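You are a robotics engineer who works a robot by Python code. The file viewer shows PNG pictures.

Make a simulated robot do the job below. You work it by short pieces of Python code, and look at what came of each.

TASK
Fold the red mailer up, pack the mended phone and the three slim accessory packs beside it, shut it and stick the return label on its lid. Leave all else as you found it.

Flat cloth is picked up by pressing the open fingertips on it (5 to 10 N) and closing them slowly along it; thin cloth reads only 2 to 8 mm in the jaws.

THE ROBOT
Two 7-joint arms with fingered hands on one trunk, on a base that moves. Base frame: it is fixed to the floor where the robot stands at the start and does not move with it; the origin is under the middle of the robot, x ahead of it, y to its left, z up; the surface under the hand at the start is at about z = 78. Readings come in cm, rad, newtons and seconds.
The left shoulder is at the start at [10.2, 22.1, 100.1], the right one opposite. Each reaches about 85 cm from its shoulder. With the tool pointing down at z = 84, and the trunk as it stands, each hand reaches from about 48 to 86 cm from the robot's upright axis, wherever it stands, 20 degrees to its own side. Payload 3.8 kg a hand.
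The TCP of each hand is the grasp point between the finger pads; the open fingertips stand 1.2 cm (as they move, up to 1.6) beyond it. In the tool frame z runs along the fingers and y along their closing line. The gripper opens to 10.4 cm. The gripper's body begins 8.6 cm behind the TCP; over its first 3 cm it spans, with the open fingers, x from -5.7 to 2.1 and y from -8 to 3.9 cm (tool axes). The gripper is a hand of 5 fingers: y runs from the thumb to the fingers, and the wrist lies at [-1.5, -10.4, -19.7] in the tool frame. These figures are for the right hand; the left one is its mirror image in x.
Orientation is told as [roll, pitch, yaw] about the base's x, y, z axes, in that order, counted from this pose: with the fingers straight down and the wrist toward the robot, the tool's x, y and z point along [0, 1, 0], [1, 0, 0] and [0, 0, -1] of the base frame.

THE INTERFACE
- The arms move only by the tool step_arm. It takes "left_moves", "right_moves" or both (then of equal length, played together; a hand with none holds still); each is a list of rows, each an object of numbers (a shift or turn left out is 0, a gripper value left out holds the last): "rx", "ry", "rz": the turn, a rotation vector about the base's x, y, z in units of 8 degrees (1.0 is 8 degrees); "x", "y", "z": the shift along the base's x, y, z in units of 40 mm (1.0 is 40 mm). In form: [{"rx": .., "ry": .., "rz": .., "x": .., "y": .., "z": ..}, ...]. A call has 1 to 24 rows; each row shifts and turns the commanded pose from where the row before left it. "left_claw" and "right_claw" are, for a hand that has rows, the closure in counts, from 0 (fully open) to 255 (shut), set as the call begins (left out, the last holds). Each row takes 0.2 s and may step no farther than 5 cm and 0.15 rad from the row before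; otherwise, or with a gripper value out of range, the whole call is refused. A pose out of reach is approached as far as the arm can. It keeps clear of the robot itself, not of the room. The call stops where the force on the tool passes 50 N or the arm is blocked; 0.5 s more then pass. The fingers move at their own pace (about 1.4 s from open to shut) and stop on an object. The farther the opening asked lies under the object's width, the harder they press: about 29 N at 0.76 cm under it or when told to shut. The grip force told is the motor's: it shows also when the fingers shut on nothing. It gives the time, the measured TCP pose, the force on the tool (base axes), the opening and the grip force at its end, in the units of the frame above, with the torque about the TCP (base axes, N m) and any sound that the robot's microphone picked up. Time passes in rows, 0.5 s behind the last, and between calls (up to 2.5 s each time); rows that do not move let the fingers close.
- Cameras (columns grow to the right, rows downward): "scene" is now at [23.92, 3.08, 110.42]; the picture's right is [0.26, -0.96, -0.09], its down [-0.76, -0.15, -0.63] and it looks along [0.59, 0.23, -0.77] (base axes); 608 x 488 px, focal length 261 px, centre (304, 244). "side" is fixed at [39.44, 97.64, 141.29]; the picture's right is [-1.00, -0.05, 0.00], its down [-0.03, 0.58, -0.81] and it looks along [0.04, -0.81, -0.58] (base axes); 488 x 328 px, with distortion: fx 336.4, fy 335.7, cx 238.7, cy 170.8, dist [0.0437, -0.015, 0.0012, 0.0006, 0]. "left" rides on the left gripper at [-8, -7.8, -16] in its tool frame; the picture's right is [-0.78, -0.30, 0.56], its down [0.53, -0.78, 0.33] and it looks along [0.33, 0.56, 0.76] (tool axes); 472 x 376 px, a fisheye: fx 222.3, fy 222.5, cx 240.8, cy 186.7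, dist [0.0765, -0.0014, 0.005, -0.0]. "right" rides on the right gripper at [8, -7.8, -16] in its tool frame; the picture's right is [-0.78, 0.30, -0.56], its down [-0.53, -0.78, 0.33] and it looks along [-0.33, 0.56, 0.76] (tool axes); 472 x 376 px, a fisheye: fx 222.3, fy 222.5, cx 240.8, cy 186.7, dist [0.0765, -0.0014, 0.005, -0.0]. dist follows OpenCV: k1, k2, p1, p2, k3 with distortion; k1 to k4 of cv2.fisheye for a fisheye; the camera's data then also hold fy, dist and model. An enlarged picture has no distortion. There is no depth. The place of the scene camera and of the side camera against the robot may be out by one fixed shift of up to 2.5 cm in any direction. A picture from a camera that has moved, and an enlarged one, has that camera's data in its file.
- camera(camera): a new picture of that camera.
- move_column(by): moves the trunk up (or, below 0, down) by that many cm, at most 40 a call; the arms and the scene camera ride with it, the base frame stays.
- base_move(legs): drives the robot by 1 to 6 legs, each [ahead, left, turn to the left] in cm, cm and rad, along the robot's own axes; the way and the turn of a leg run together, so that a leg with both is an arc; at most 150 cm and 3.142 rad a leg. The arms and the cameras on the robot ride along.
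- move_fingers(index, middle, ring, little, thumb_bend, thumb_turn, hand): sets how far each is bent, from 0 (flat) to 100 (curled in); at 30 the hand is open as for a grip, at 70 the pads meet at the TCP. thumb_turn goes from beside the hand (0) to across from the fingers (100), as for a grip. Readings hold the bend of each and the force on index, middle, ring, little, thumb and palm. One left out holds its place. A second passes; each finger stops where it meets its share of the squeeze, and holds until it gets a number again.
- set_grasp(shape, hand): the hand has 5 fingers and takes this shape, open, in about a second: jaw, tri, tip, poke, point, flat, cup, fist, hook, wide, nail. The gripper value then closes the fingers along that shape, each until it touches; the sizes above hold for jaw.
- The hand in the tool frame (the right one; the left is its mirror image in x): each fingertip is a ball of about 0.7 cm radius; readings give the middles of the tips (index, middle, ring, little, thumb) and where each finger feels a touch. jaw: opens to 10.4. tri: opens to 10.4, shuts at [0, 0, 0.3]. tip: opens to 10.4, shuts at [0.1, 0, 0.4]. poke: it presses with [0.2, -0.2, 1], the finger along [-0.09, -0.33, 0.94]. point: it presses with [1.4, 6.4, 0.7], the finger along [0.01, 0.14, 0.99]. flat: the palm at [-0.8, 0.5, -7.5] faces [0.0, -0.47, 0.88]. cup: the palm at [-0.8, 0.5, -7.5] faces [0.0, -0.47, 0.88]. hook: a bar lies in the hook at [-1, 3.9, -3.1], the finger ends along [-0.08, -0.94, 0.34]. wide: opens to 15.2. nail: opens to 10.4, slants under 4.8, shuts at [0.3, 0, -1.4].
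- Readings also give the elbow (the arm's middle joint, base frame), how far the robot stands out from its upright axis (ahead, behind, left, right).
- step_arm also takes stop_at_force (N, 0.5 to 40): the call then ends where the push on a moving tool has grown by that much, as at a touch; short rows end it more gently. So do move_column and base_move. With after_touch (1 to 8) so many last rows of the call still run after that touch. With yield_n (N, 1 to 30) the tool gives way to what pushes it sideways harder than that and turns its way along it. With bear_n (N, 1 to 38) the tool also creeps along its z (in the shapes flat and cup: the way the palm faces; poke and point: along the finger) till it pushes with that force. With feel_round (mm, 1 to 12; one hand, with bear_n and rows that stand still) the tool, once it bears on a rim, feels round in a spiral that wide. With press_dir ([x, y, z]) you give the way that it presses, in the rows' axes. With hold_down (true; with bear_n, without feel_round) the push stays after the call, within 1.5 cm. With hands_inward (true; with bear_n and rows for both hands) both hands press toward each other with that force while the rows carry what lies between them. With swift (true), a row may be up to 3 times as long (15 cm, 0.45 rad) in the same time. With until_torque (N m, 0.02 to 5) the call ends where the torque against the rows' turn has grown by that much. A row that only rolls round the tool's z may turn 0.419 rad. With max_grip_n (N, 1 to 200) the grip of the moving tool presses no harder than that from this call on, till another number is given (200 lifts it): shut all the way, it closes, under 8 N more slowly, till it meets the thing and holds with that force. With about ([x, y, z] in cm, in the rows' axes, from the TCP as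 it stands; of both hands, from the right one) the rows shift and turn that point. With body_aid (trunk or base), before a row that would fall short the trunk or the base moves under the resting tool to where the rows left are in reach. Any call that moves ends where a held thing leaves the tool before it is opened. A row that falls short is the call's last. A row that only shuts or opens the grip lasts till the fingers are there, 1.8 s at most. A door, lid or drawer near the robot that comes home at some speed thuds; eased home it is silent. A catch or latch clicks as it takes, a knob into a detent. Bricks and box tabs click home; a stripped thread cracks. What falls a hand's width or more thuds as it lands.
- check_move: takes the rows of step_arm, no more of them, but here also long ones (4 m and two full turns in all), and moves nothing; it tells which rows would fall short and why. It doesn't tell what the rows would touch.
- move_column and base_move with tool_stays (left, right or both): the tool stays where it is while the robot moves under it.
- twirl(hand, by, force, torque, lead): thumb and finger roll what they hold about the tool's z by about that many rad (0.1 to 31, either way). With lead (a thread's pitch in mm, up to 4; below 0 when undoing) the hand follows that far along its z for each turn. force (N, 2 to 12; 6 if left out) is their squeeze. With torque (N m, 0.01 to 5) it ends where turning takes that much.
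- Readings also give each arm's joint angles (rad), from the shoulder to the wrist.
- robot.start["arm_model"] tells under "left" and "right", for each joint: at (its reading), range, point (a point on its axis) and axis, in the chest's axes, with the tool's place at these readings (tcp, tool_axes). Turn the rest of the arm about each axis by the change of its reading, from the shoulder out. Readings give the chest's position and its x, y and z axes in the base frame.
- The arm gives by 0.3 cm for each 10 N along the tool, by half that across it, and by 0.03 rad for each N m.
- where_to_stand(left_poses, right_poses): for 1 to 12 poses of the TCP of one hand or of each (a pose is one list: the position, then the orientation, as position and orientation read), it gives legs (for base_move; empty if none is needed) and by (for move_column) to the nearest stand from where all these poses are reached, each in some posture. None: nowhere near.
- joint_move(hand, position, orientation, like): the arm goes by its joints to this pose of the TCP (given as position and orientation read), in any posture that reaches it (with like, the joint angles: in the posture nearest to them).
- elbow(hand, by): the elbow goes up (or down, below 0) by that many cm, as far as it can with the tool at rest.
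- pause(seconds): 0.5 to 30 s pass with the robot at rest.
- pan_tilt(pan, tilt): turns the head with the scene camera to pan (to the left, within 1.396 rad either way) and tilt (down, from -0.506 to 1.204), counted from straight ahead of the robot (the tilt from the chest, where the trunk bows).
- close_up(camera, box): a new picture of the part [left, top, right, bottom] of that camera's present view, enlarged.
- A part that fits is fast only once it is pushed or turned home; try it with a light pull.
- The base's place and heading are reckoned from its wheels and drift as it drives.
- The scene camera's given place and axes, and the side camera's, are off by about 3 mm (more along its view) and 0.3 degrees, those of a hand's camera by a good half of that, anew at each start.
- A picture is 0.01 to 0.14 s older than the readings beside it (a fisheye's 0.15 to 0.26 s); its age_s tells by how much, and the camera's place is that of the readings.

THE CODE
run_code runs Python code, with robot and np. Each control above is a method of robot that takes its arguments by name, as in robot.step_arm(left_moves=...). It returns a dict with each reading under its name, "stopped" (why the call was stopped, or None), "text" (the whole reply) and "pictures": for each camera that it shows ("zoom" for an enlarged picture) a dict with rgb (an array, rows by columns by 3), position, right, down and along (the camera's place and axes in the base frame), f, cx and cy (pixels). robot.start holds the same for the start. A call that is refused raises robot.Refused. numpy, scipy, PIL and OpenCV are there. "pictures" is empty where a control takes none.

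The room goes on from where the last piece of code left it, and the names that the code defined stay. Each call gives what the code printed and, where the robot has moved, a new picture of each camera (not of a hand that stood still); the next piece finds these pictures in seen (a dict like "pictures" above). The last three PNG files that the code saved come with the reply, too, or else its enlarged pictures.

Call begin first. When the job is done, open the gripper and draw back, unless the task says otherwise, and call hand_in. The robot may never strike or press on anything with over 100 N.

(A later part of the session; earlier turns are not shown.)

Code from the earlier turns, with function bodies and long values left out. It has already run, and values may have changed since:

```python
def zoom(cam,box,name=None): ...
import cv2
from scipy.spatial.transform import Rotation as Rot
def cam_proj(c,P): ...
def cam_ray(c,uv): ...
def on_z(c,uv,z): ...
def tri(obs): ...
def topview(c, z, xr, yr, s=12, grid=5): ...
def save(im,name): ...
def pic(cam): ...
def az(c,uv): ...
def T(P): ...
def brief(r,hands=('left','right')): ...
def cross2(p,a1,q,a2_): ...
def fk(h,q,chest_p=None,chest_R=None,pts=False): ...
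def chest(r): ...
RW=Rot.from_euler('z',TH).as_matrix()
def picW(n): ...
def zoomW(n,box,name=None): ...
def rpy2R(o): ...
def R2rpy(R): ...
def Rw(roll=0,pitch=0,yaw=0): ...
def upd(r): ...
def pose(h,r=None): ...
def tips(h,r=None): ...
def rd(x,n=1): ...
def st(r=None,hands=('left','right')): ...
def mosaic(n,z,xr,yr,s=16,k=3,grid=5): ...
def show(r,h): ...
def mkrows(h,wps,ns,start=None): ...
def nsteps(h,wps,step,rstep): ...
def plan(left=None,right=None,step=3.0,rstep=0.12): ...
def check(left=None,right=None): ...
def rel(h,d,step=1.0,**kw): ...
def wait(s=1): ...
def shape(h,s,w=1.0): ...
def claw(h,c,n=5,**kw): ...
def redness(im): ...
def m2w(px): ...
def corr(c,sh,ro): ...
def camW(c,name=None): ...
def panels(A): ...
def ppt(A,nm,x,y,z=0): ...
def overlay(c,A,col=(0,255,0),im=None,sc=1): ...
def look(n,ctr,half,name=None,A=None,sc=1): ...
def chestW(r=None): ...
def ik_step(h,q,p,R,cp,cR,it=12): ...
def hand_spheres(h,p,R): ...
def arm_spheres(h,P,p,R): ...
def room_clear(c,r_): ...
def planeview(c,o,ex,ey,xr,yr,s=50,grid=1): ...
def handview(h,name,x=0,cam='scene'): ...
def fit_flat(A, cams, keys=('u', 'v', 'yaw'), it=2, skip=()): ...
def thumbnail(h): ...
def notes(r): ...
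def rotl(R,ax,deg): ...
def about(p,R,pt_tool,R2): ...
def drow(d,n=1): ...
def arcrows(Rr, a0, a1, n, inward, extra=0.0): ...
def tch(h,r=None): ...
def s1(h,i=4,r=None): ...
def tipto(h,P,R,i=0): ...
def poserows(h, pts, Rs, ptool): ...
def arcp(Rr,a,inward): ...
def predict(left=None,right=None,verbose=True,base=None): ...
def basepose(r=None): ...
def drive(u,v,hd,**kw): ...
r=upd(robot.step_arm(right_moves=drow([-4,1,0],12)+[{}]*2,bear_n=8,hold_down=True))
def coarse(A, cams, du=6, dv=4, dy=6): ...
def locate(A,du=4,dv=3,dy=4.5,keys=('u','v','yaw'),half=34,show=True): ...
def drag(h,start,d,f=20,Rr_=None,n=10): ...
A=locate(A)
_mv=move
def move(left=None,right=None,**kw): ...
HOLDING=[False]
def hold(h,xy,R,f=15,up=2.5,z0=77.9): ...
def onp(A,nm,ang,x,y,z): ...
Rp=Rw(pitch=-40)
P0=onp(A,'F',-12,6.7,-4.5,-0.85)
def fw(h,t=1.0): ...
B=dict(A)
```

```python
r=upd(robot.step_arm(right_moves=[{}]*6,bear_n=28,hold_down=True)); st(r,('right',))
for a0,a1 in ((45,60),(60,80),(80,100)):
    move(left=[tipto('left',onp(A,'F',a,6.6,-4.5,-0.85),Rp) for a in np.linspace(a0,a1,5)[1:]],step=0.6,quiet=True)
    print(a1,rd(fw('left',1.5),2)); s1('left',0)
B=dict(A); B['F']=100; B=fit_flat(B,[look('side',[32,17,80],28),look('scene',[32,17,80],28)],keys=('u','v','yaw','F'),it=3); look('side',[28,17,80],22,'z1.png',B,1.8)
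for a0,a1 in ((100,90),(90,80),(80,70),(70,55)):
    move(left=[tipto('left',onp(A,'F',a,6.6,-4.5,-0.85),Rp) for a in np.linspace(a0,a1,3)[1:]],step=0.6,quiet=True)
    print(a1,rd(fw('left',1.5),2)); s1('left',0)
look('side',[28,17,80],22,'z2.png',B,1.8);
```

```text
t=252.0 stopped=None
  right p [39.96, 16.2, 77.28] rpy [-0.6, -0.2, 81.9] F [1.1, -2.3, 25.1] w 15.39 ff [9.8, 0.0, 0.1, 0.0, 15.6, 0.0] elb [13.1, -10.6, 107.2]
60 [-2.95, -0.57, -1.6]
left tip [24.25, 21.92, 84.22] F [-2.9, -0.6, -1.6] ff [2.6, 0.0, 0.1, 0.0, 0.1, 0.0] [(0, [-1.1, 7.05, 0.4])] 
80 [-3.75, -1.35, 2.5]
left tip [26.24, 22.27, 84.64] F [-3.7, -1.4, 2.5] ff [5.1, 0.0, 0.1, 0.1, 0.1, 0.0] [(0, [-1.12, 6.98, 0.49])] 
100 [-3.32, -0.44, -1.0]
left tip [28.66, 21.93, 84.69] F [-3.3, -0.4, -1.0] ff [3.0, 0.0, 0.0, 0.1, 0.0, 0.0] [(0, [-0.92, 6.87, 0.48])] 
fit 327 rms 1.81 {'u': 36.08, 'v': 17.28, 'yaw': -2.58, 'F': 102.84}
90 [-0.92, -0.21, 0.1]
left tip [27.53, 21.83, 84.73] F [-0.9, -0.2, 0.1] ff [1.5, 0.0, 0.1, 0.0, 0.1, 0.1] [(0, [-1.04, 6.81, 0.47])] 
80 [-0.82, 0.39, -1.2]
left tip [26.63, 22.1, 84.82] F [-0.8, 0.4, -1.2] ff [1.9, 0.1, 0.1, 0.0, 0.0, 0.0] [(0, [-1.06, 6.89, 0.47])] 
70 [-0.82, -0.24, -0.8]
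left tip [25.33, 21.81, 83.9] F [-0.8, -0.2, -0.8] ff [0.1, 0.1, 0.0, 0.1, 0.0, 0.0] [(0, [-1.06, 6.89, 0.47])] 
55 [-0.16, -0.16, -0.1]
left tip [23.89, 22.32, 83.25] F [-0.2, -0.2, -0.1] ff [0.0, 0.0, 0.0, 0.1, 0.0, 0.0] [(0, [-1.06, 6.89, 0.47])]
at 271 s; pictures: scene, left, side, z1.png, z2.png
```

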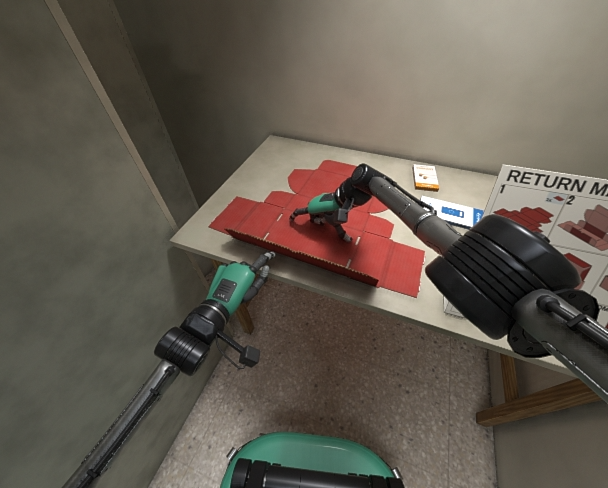

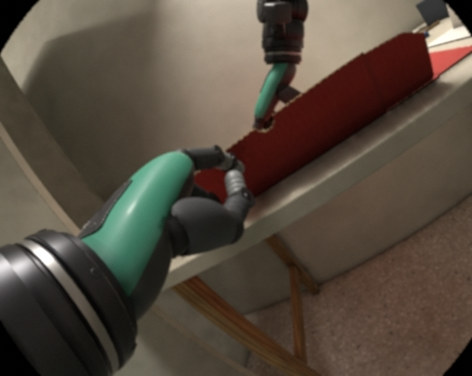

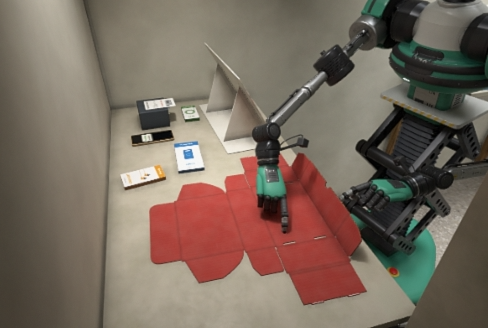

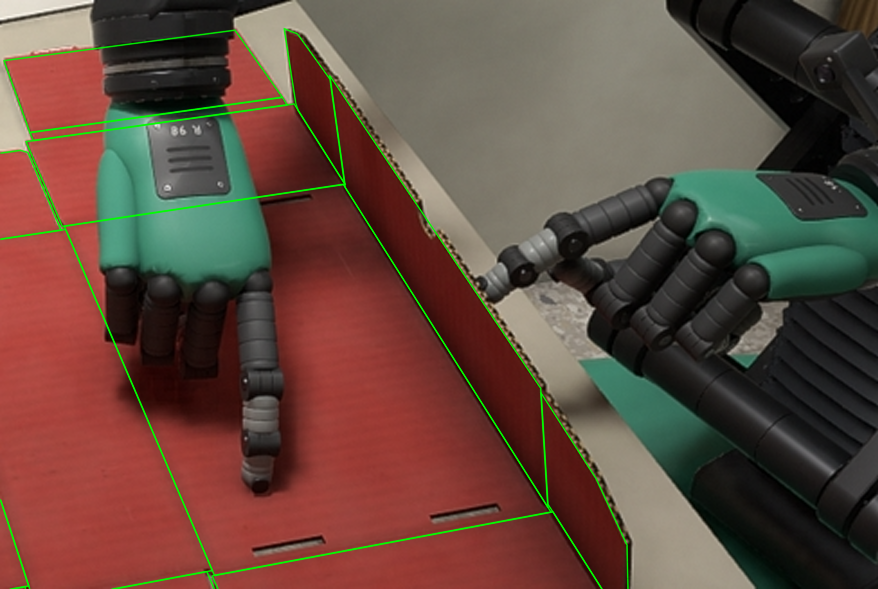

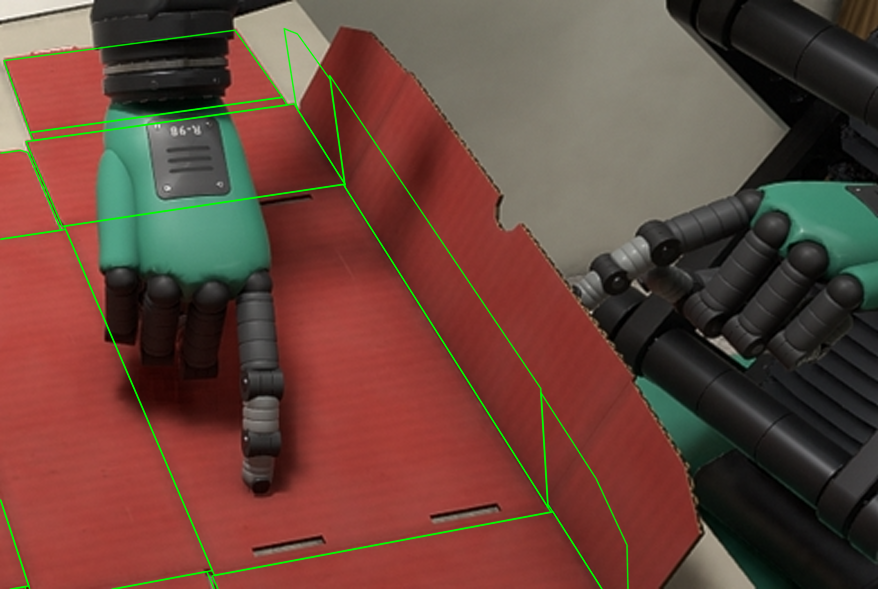

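```python
A=dict(B); A['F']=68
def fitk(A,keys,ctr=None,half=28,cams=('side','scene'),it=3,show=False):
    ctr=ctr if ctr is not None else [A['u'],A['v'],81]
    cs=[look(n,ctr,half) for n in cams]; A=fit_flat(A,cs,keys=keys,it=it)
    if show:
        for i,c in enumerate(cs[:3]): save(overlay(c,A,sc=1.6),'z%d.png'%(i+1))
    return A
A=fitk(A,('u','v','yaw','F'))
wait(20)
A=fitk(A,('u','v','yaw','F'),show=True)
```

```text
fit 302 rms 1.59 {'u': 36.05, 'v': 17.27, 'yaw': -2.53, 'F': 70.57}
fit 308 rms 1.67 {'u': 36.05, 'v': 17.28, 'yaw': -2.52, 'F': 70.5}
at 291 s; pictures: scene, side, z1.png, z2.png
```

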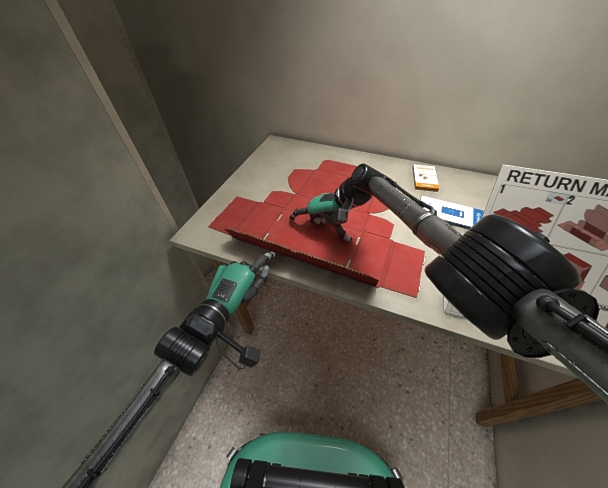

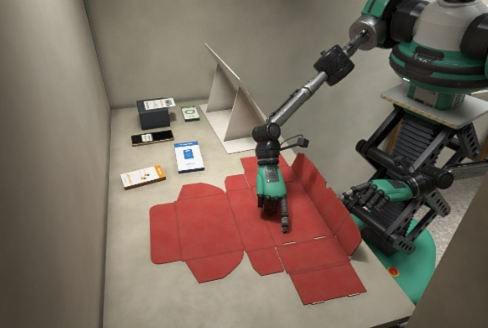

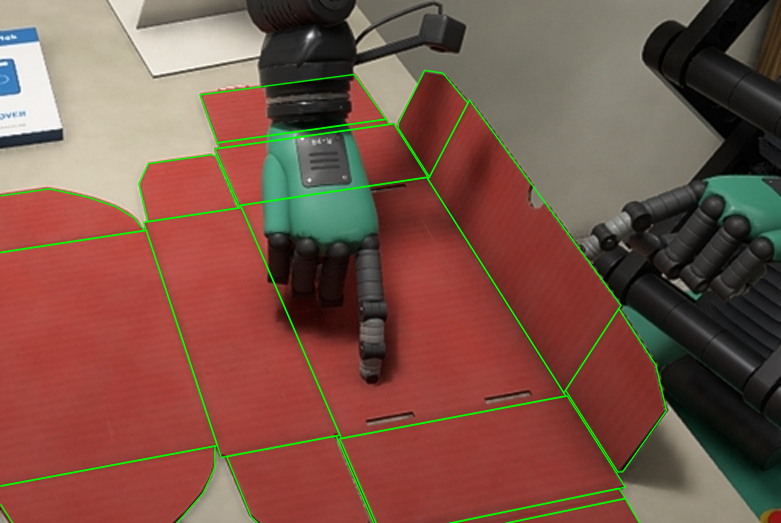

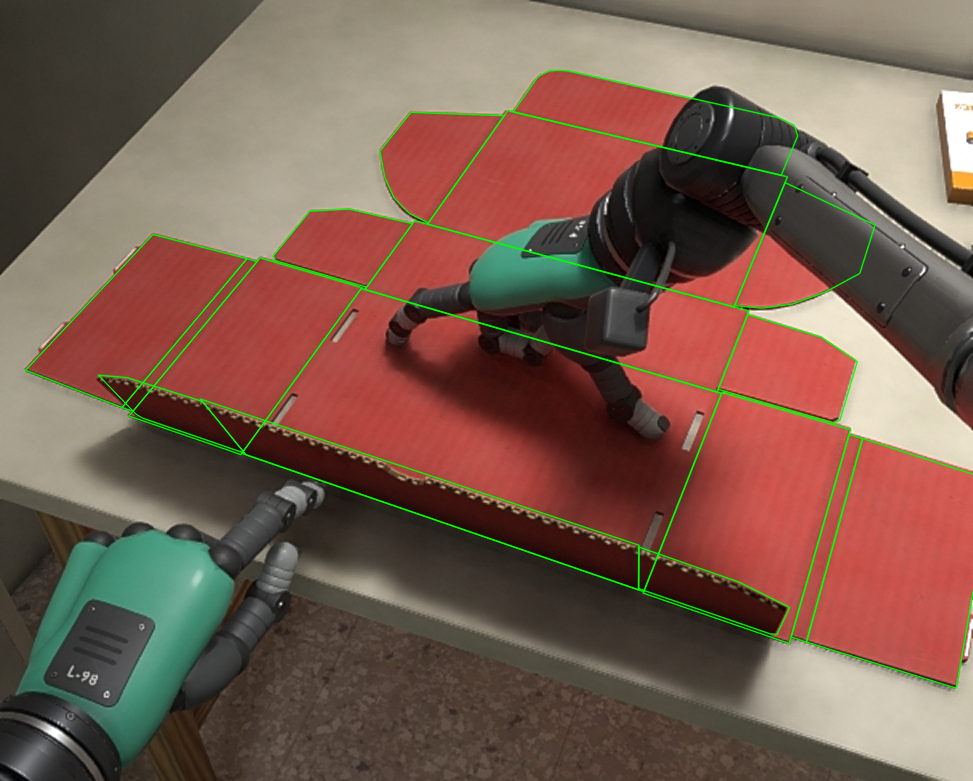

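```python
move(left=[tipto('left',onp(A,'F',a,6.6,-4.5,-0.85),Rp) for a in np.linspace(65,118,12)],step=0.7,quiet=True); s1('left',0)
B=dict(A); B['F']=120; B=fitk(B,('u','v','yaw','F'))
move(left=[tipto('left',onp(A,'F',a,6.6,-4.5,-0.85),Rp) for a in np.linspace(112,65,8)],step=0.9,quiet=True); s1('left',0)
A['F']=88; A=fitk(A,('u','v','yaw','F'),show=True)
```

```text
left tip [31.1, 21.9, 84.82] F [-2.8, 0.4, 0.5] ff [2.5, 0.1, 0.1, 0.0, 0.0, 0.0] [(0, [-1.55, 7.14, 0.45])] 
fit 486 rms 1.44 {'u': 36.05, 'v': 17.3, 'yaw': -2.57, 'F': 120.28}
left tip [24.93, 22.33, 83.6] F [0.5, -1.0, -0.9] ff [0.0, 0.0, 0.0, 0.0, 0.0, 0.1] [(0, [-1.55, 7.14, 0.45])] 
fit 311 rms 1.70 {'u': 36.06, 'v': 17.28, 'yaw': -2.54, 'F': 80.19}
at 296 s; pictures: scene, left, side, z1.png, z2.png
```

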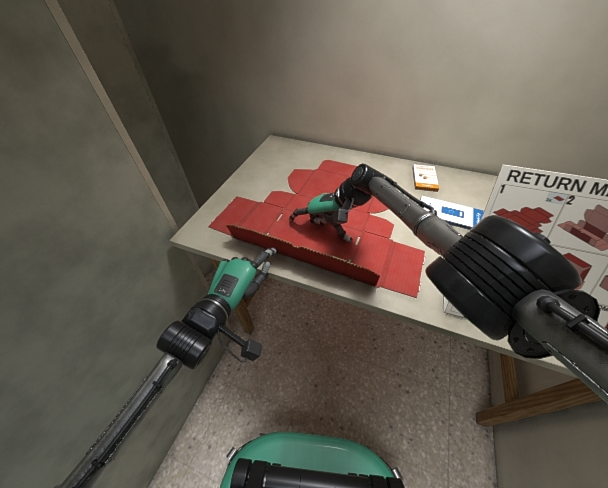

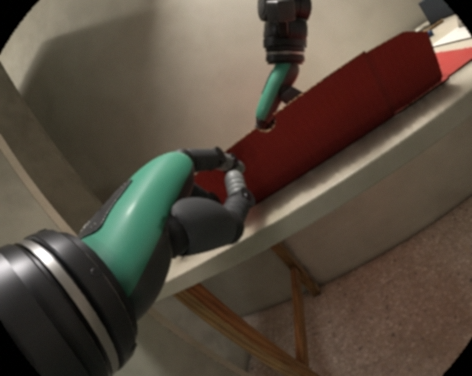

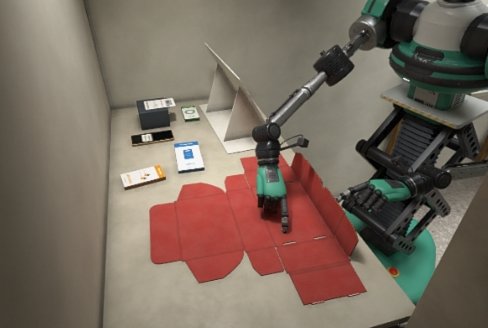

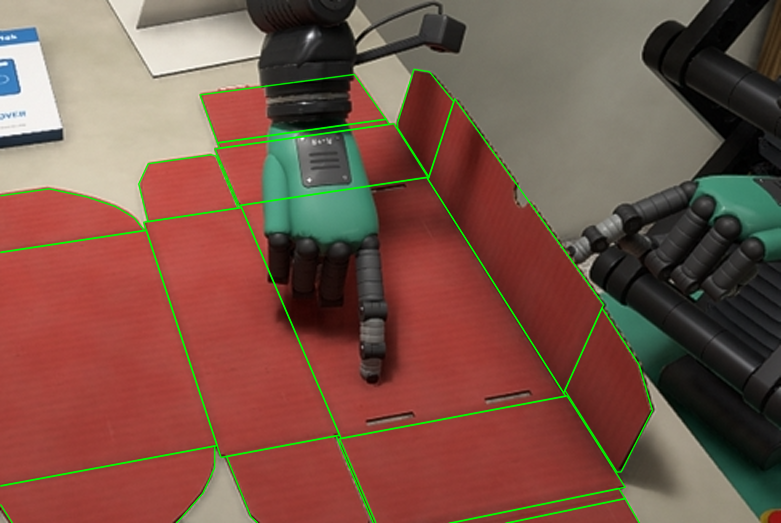

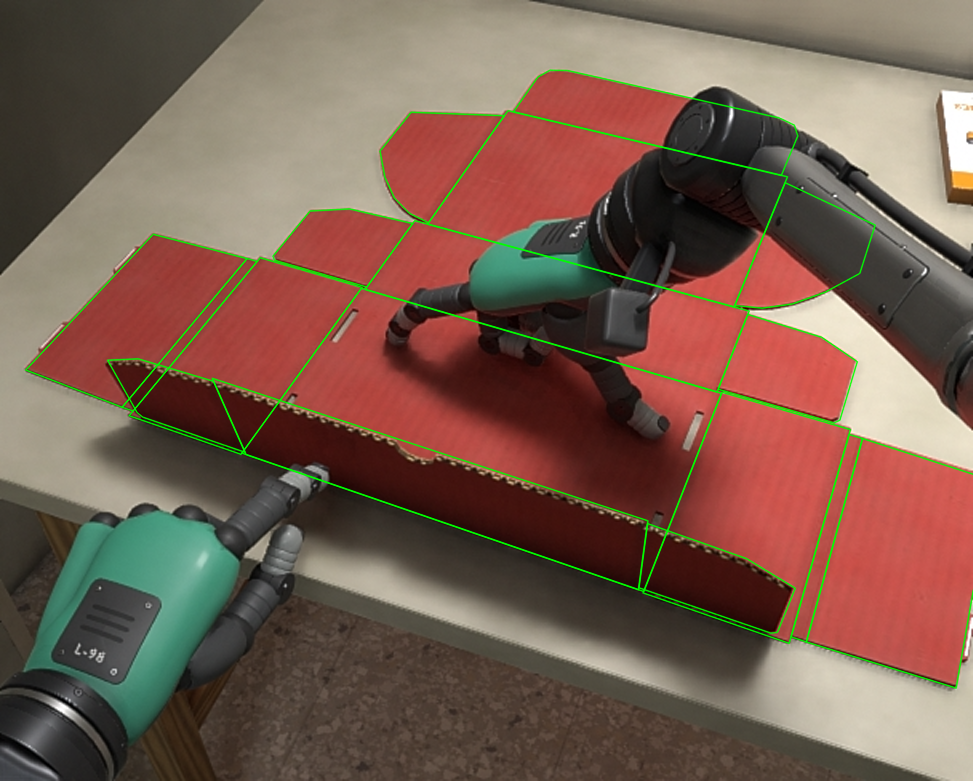

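```python
def foldF(a,dw,frm=72):
    global A
    move(left=[tipto('left',onp(A,'F',x,6.6,-4.5,-0.85),Rp) for x in np.linspace(frm,a,12)],step=0.7,quiet=True); s1('left',0)
    if dw: wait(dw); s1('left',0)
    B=dict(A); B['F']=a+2; B=fitk(B,('u','v','yaw','F'))
    move(left=[tipto('left',onp(A,'F',x,6.6,-4.5,-0.85),Rp) for x in np.linspace(a-6,frm,8)],step=0.9,quiet=True)
    A['F']=0.67*a+2; A=fitk(A,('u','v','yaw','F'))
foldF(118,15)
```

```text
left tip [30.42, 21.97, 84.35] F [-2.9, 0.2, 0.3] ff [2.8, 0.0, 0.1, 0.1, 0.0, 0.1] [(0, [-1.32, 6.8, 0.49])] 
left tip [30.48, 21.97, 84.55] F [-2.2, 0.7, 0.8] ff [1.6, 0.0, 0.0, 0.0, 0.0, 0.1] [(0, [-1.31, 6.94, 0.52])] 
fit 467 rms 1.84 {'u': 36.0, 'v': 17.29, 'yaw': -2.58, 'F': 118.49}
fit 309 rms 1.61 {'u': 36.05, 'v': 17.27, 'yaw': -2.55, 'F': 92.92}
at 316 s; pictures: scene, left, side, 404_zoom.png, 407_zoom.png, 409_zoom.png
```

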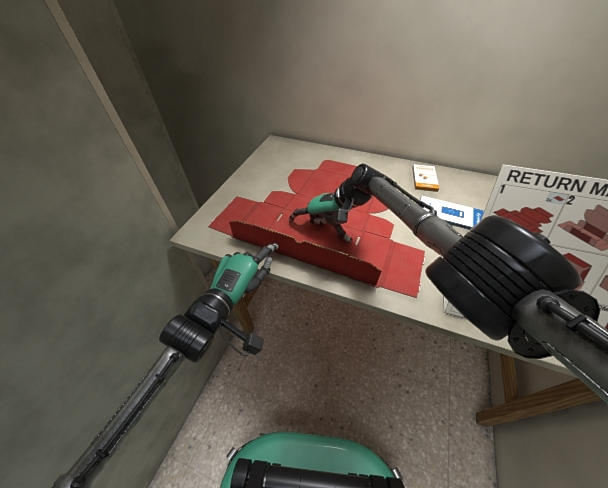

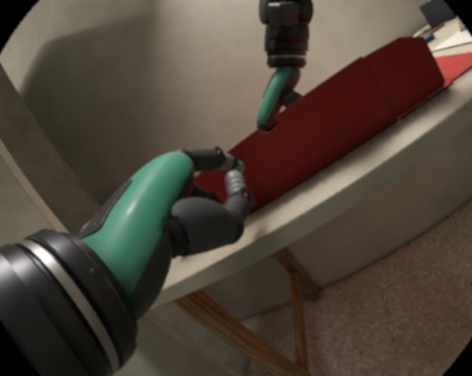

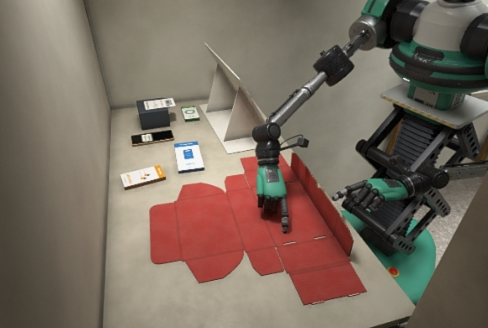

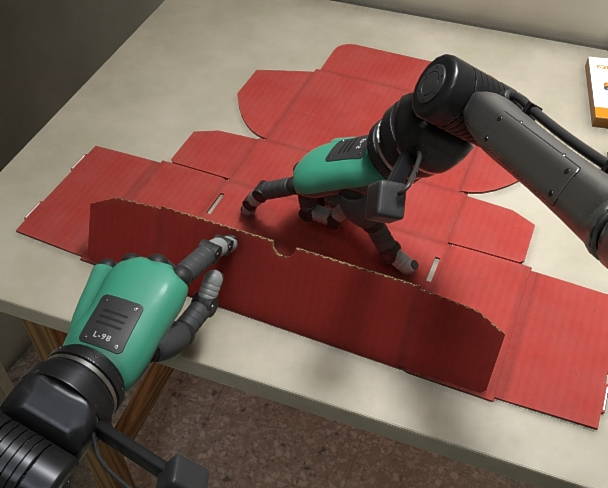

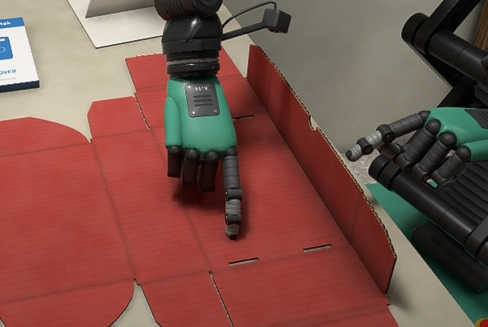

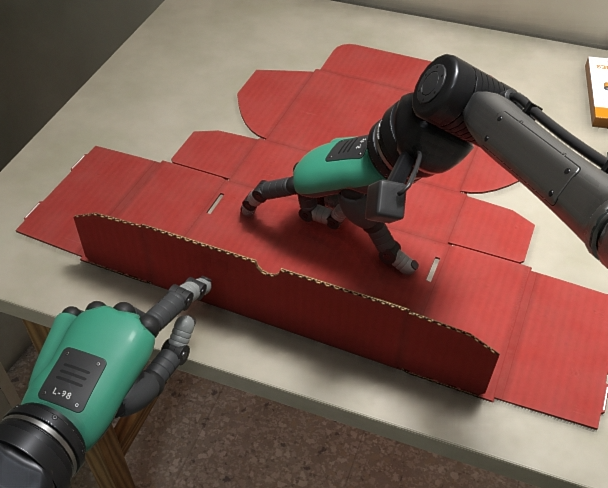

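```python
def outline(A):
    out=[]
    for nm,(M,poly) in panels(A).items():
        q=np.array([[x,y,0,1] for x,y in poly+poly[:1]])@M.T
        out.append(np.concatenate([np.linspace(q[i],q[i+1],8) for i in range(len(q)-1)])[:,:3])
    return np.concatenate(out)
OBST={'sign':(25.5,46,-70,-15.2),'blue':(54,64.5,-25,-7.8),'orange':(66.8,81,-13,-4),'part':(-99,28.8,53,99),'wall':(84,99,-99,99)}
def obst(A):
    q=outline(A); return {k:round(float(np.hypot(np.maximum(np.maximum(a-q[:,0],q[:,0]-b),0),np.maximum(np.maximum(c-q[:,1],q[:,1]-d),0)).min()),1) for k,(a,b,c,d) in OBST.items()}
path=[(36,17.3,-2.5),(34,17.8,10),(33,17.5,22),(32,16.8,35),(32,15.5,47),(32,14,60),(33,12,75),(34,10.5,90)]
for u,v,y in path:
    B=dict(A); B.update(u=u,v=v,yaw=y); print(u,v,y,obst(B))
def gripF(B,y=0,x=4.8):
    C=dict(B); C['F']=90; return (ppt(C,'F',x,y,-0.07),Rw(yaw=B['yaw']))
move(left=[tipto('left',[20,24,88],Rp),([12,33,92],Rw(pitch=-25))])
rel('right',[0,0,14],step=3); 
wp=[gripF(dict(A,u=u,v=v,yaw=y),y=-1.2) for u,v,y in path]
predict(right=[(wp[0][0]+[0,0,9],wp[0][1])]+wp)
```

```text
36 17.3 -2.5 {'sign': 4.2, 'blue': 6.2, 'orange': 4.7, 'part': 7.5, 'wall': 9.9}
34 17.8 10 {'sign': 4.2, 'blue': 8.1, 'orange': 9.5, 'part': 7.6, 'wall': 11.4}
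33 17.5 22 {'sign': 4.1, 'blue': 4.4, 'orange': 14.9, 'part': 6.9, 'wall': 12.8}
32 16.8 35 {'sign': 5.0, 'blue': 4.8, 'orange': 13.0, 'part': 9.2, 'wall': 15.8}
32 15.5 47 {'sign': 6.6, 'blue': 4.1, 'orange': 11.0, 'part': 10.2, 'wall': 19.4}
32 14 60 {'sign': 11.1, 'blue': 2.1, 'orange': 11.2, 'part': 6.5, 'wall': 22.9}
33 12 75 {'sign': 15.0, 'blue': 5.6, 'orange': 8.8, 'part': 4.9, 'wall': 22.1}
34 10.5 90 {'sign': 17.8, 'blue': 10.4, 'orange': 8.8, 'part': 4.8, 'wall': 22.0}
t=318.0 stopped=None
  left p [11.97, 33.12, 91.94] rpy [0.1, -25.0, -0.0] F [0.3, -0.7, -0.1] w 0.0 ff [0.0, 0.0, 0.0, 0.0, 0.0, 0.1] elb [-37.5, 41.2, 105.5]
t=318.9 stopped=stopped in row 3 (right hand): the held thing left the tool; the commanded pose is now the measured one
  right p [39.81, 16.02, 79.03] rpy [-0.3, 0.3, 81.8] F [-0.4, 0.7, 0.3] w 14.69 ff [0.0, 0.1, 0.0, 0.0, 0.1, 0.1] elb [14.0, -13.7, 105.9]
t=320.3 stopped=None
  right p [39.9, 16.29, 91.11] rpy [-0.6, 0.3, 81.8] F [0.0, 0.7, 0.2] w 14.67 ff [0.1, 0.1, 0.0, 0.1, 0.1, 0.0] elb [16.0, -17.0, 108.6]
 pred right err 0.001 q [1.2, 0.7, -1.31, 1.46, 1.62, -0.95, -0.72] elb [14.5, -33.8, 106.9] {'sign': 4.0}
 pred arm-arm 6.2
at 320 s; pictures: scene, right, left, side
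```

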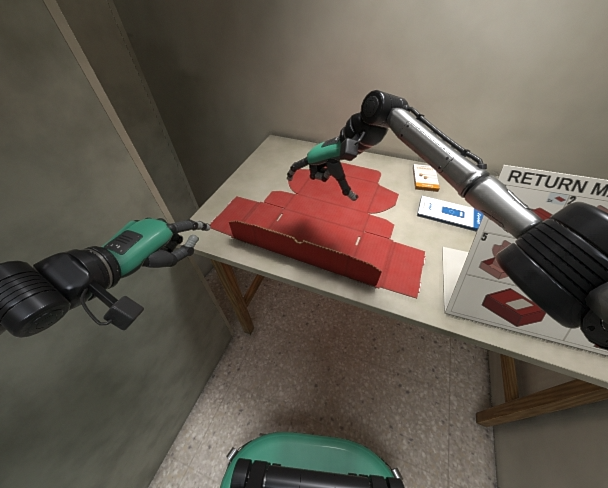

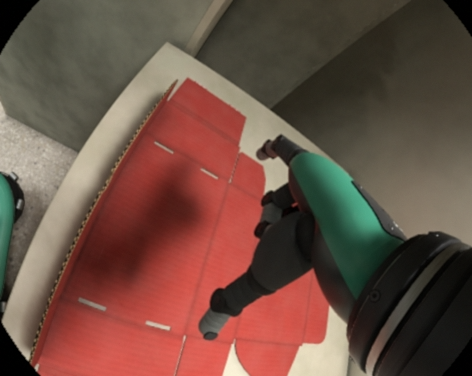

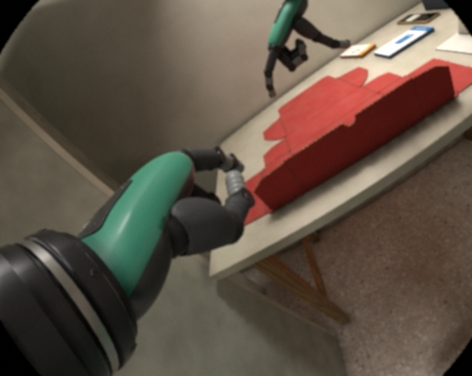

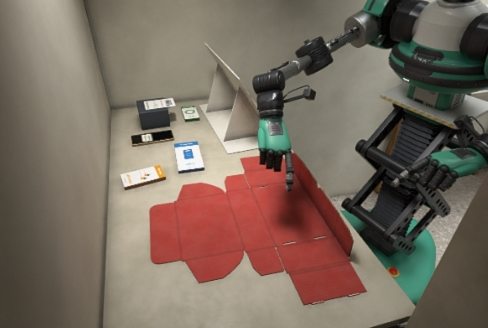

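```python
upd(robot.elbow(hand='left',by=-5))
shape('right','jaw',0)
move(right=(wp[0][0]+[0,0,9],wp[0][1])); claw('right',110)
move(right=wp[0],step=2)
r=claw('right',255,n=6,max_grip_n=15); st(r,('right',)); print(tch('right'),r['right_gripper_force'])
HOLDING[0]=True
move(right=wp[1:4],step=0.6,rstep=0.035); print(tch('right'))
A.update(u=32,v=16.8,yaw=33,F=90); A=locate(A,3,3,9); print(obst(A))
```

```text
t=325.1 stopped=None
  right p [27.85, 18.79, 92.16] rpy [0.0, -0.3, -2.7] F [-0.2, 0.2, -0.1] w 9.63 ff [0.0, 0.0, 0.0, 0.1, 0.0, 0.0] elb [13.4, -14.4, 104.4]
t=328.5 stopped=None
  right p [28.56, 18.96, 82.85] rpy [-0.2, 0.3, -2.5] F [-0.4, -0.3, 0.1] w 5.87 ff [0.0, 0.1, 0.0, 0.1, 0.0, 0.1] elb [11.8, -14.3, 101.4]
t=332.3 stopped=None
  right p [28.56, 18.99, 82.86] rpy [-0.2, 0.3, -2.5] F [-0.4, -0.2, 0.0] w 0.0 ff [7.7, 2.5, 2.7, 0.3, 13.5, 0.0] elb [11.7, -14.3, 101.1]
[(0, [0.6, -0.12, 0.36]), (1, [-1.12, -0.21, 0.29]), (2, [-2.68, -0.29, 0.06]), (3, [-4.21, -0.34, -1.22]), (4, [0.04, -0.49, 0.28])] 14.9
t=336.8 stopped=None
  right p [24.69, 13.07, 83.32] rpy [-0.3, -0.1, 34.9] F [0.2, 0.2, -0.5] w 0.0 ff [11.9, 1.0, 0.0, 0.0, 12.8, 0.1] elb [13.4, -26.7, 101.5]
[(0, [0.47, 0.18, 0.53]), (1, [-0.8, -0.19, 0.27]), (4, [-0.17, -0.37, 0.36])]
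fit 121 rms 2.83 {'u': 28.42, 'v': 13.32, 'yaw': 25.61}
{'sign': 0.2, 'blue': 7.0, 'orange': 14.5, 'part': 11.3, 'wall': 17.7}
at 337 s; pictures: scene, right, side, z1.png, z2.png
```

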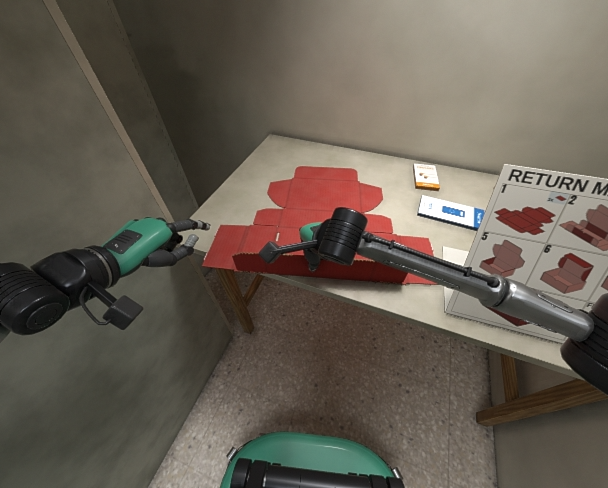

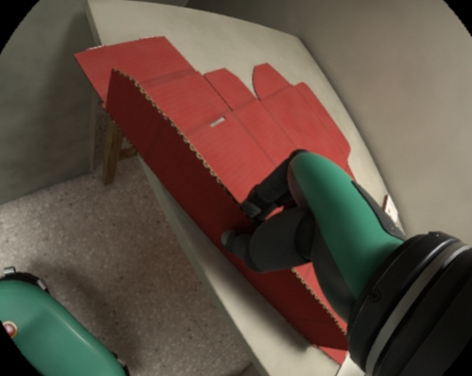

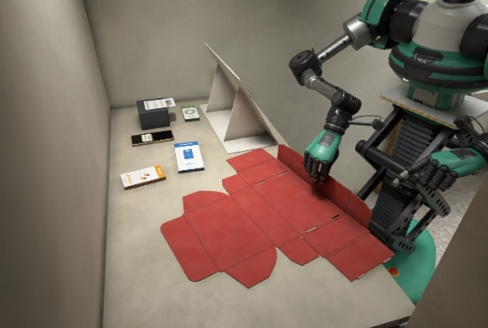

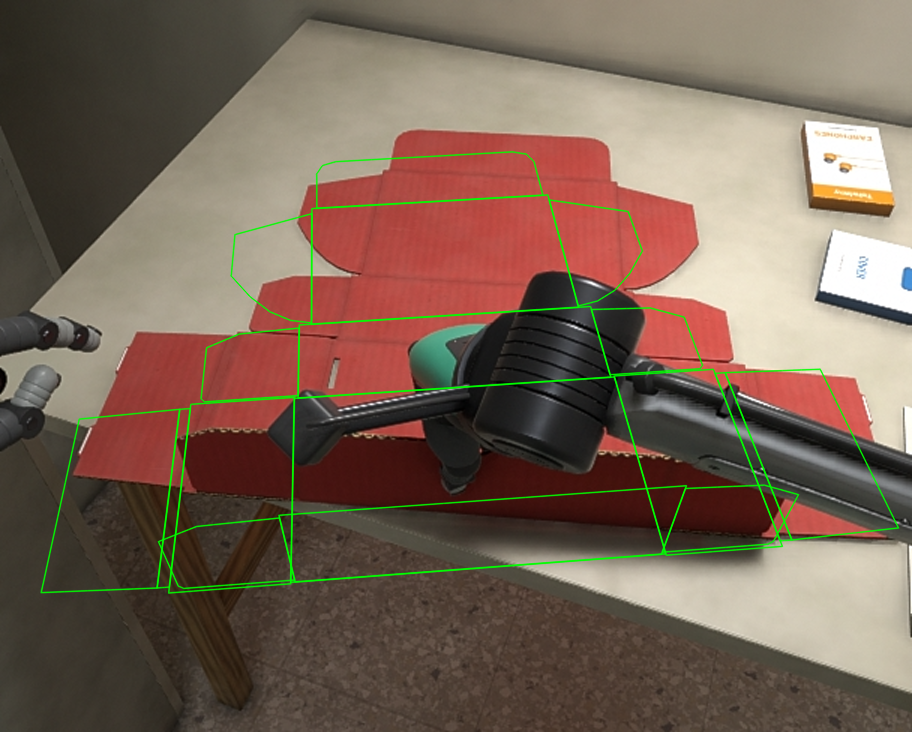

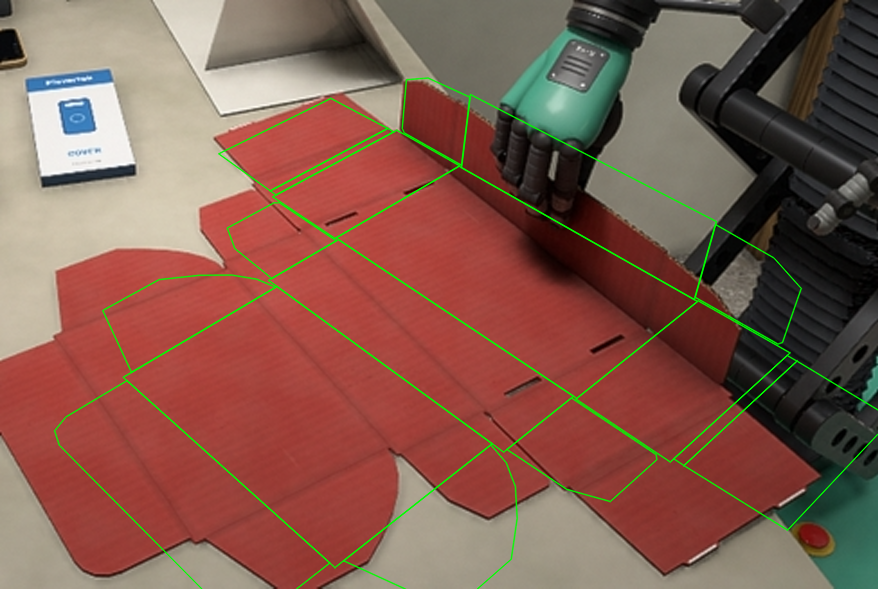

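```python
A.update(u=32.5,v=15,yaw=17); A=locate(A,3,3,6); print(obst(A))
```

```text
fit 358 rms 1.00 {'u': 32.48, 'v': 13.62, 'yaw': 15.39}
{'sign': 0.0, 'blue': 7.2, 'orange': 8.4, 'part': 10.9, 'wall': 12.9}
at 337 s; pictures: z1.png, z2.png
```

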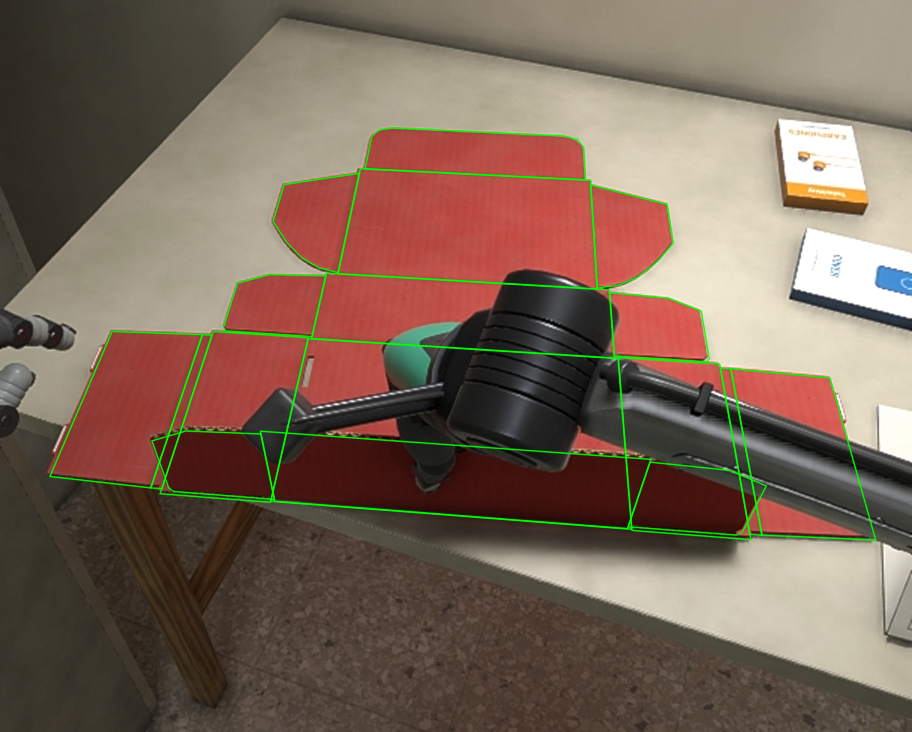

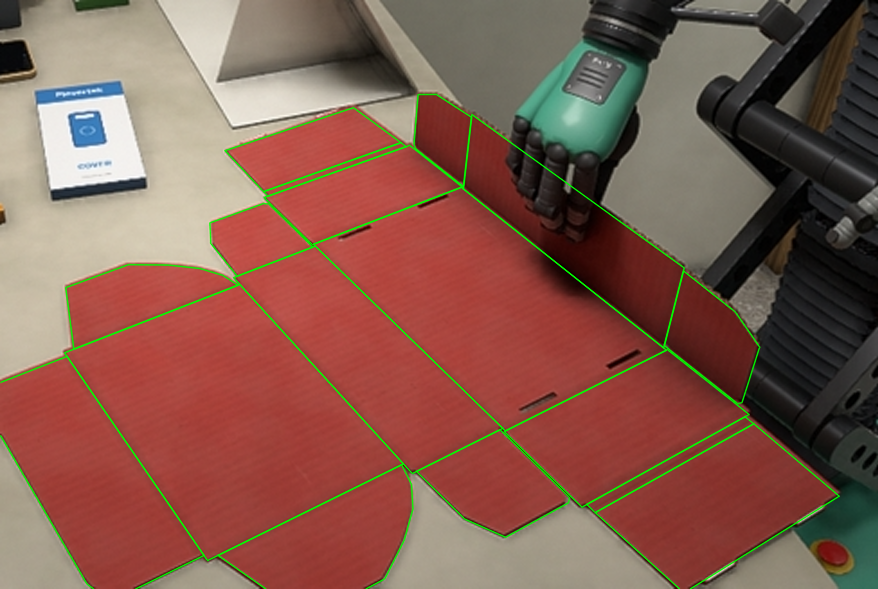

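```python
r=claw('right',255,n=3,max_grip_n=28); print(r['right_finger forces'])
def local(A,P):
    return np.linalg.solve(panels(A)['base'][0],np.r_[P,1])[:3]
GL=local(A,pose('right')[0]); print(GL)
def gp(u,v,y,lag):
    M=panels(dict(A,u=u,v=v,yaw=y))['base'][0]; p=(M@np.r_[GL,1])[:3]; p[2]=83.2; return (p,Rw(yaw=y+lag))
move(right=[gp(32.5,17,16,19),gp(32,17.3,25,19),gp(32,16.8,35,18)],step=0.6,rstep=0.035); print(tch('right'))
A.update(u=32,v=16.8,yaw=35); A=locate(A,3,3,9); print(obst(A))
```

```text
[19.6, 3.8, 1.5, 0.0, 25.1, 0.0]
[-7.72111627  1.51312286  4.87      ]
t=341.2 stopped=None
  right p [24.91, 13.76, 83.2] rpy [0.1, -0.1, 52.9] F [0.0, -0.2, -0.2] w 0.0 ff [20.2, 3.7, 2.8, 0.1, 26.4, 0.0] elb [14.2, -27.9, 102.7]
[(0, [0.67, 0.08, 0.52]), (1, [-0.88, -0.28, 0.39]), (2, [-2.6, -0.8, -0.25]), (4, [-0.1, -0.42, 0.27])]
fit 312 rms 1.28 {'u': 31.71, 'v': 17.2, 'yaw': 38.65}
{'sign': 6.1, 'blue': 5.5, 'orange': 12.6, 'part': 9.5, 'wall': 17.0}
at 341 s; pictures: scene, right, side, z1.png, z2.png
```

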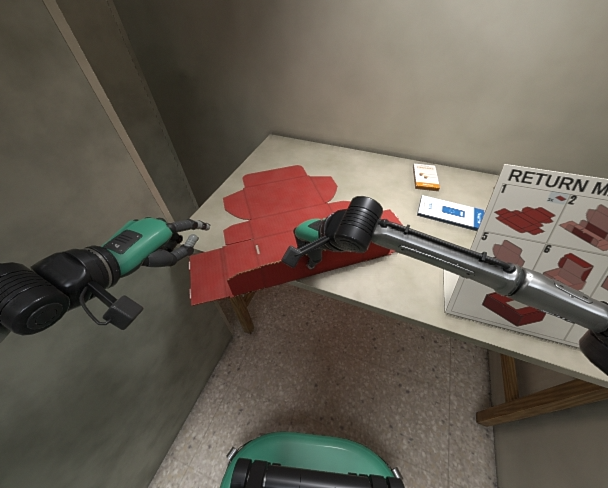

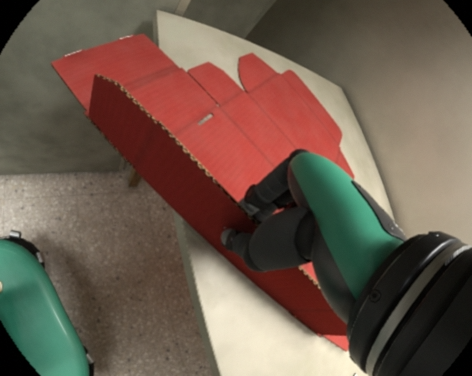

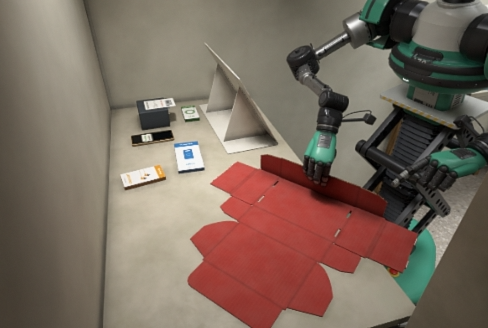

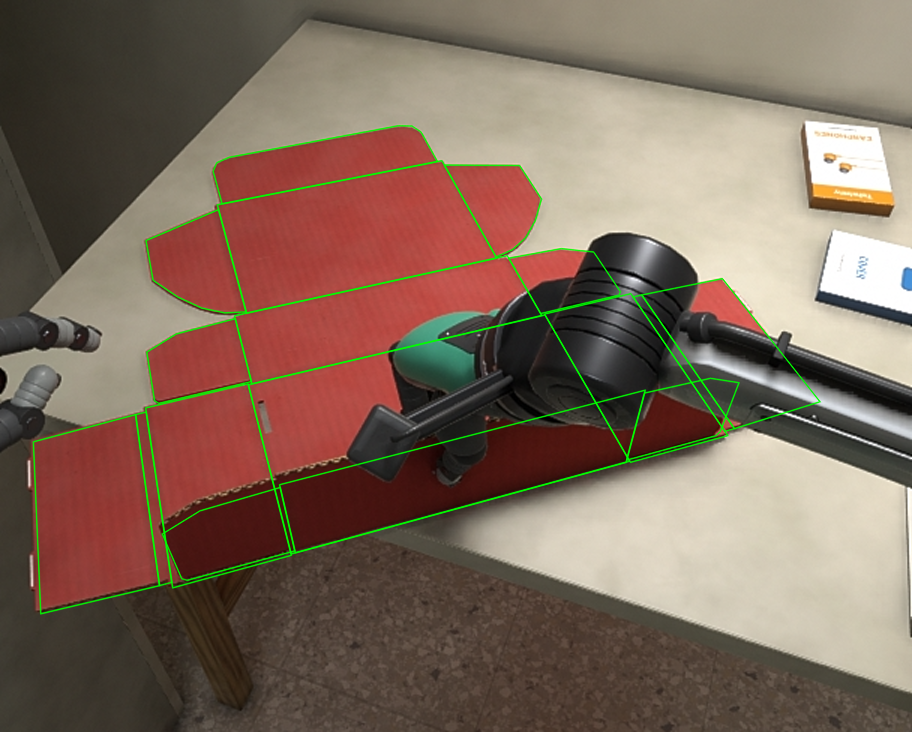

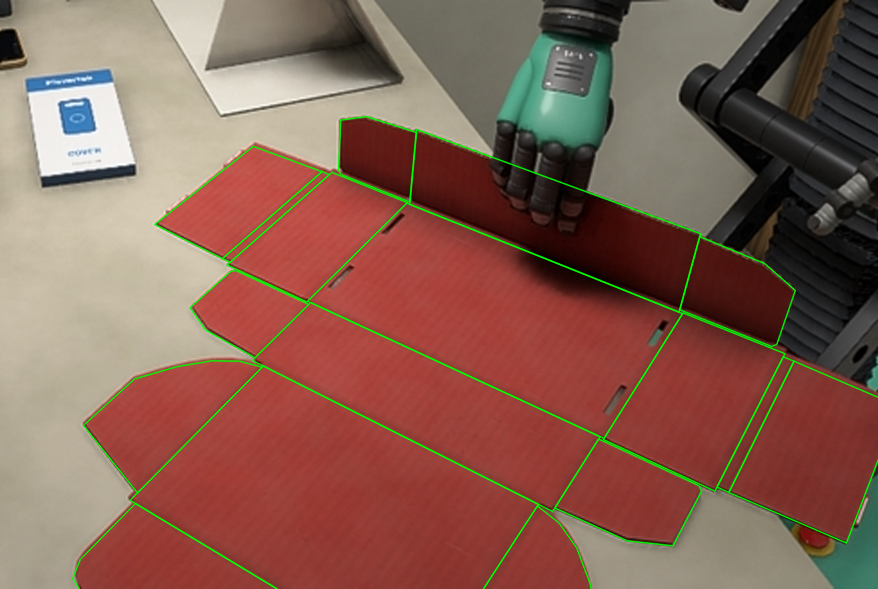

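```python
GL=local(A,pose('right')[0])
move(right=[gp(31.5,16,48,14),gp(31.5,14.5,58,14),gp(32,13,66,14)],step=0.6,rstep=0.035); print(tch('right'))
A.update(u=32,v=13,yaw=66); A=locate(A,2,2,6,show=False); print(obst(A))
lag=np.degrees(R2rpy(pose('right')[1])[2])-A['yaw']; GL=local(A,pose('right')[0]); print(lag)
if abs(lag-14)<6:
    move(right=[gp(33,11.5,78,lag),gp(34.5,10.5,89,lag)],step=0.6,rstep=0.035); print(tch('right'))
    A.update(u=34.5,v=10.5,yaw=89); A=locate(A,2,2,6); print(obst(A))
```

```text
t=344.7 stopped=None
  right p [27.44, 6.67, 83.1] rpy [0.2, -0.1, 80.2] F [0.0, 0.3, -0.6] w 0.0 ff [20.8, 3.7, 2.8, 0.0, 27.2, 0.1] elb [13.8, -34.1, 105.1]
[(0, [0.69, 0.11, 0.54]), (1, [-0.99, -0.31, 0.42]), (2, [-2.6, -0.65, -0.22]), (4, [-0.11, -0.41, 0.27])]
fit 315 rms 1.45 {'u': 32.03, 'v': 12.89, 'yaw': 65.69}
{'sign': 12.5, 'blue': 2.6, 'orange': 10.6, 'part': 7.7, 'wall': 23.5}
14.488994337145513
t=347.6 stopped=None
  right p [32.98, 3.04, 83.45] rpy [-0.1, 0.1, 103.7] F [0.3, 0.4, -0.5] w 0.0 ff [21.4, 2.8, 4.0, 0.0, 28.1, 0.0] elb [15.0, -31.3, 106.1]
[(0, [0.71, 0.05, 0.4]), (1, [-1.01, -0.25, 0.4]), (2, [-2.58, -0.62, -0.22]), (4, [-0.04, -0.42, 0.33])]
fit 303 rms 1.71 {'u': 34.25, 'v': 10.82, 'yaw': 91.11}
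{'sign': 18.1, 'blue': 11.1, 'orange': 9.3, 'part': 4.6, 'wall': 21.6}
at 348 s; pictures: scene, right, side, z1.png, z2.png
```

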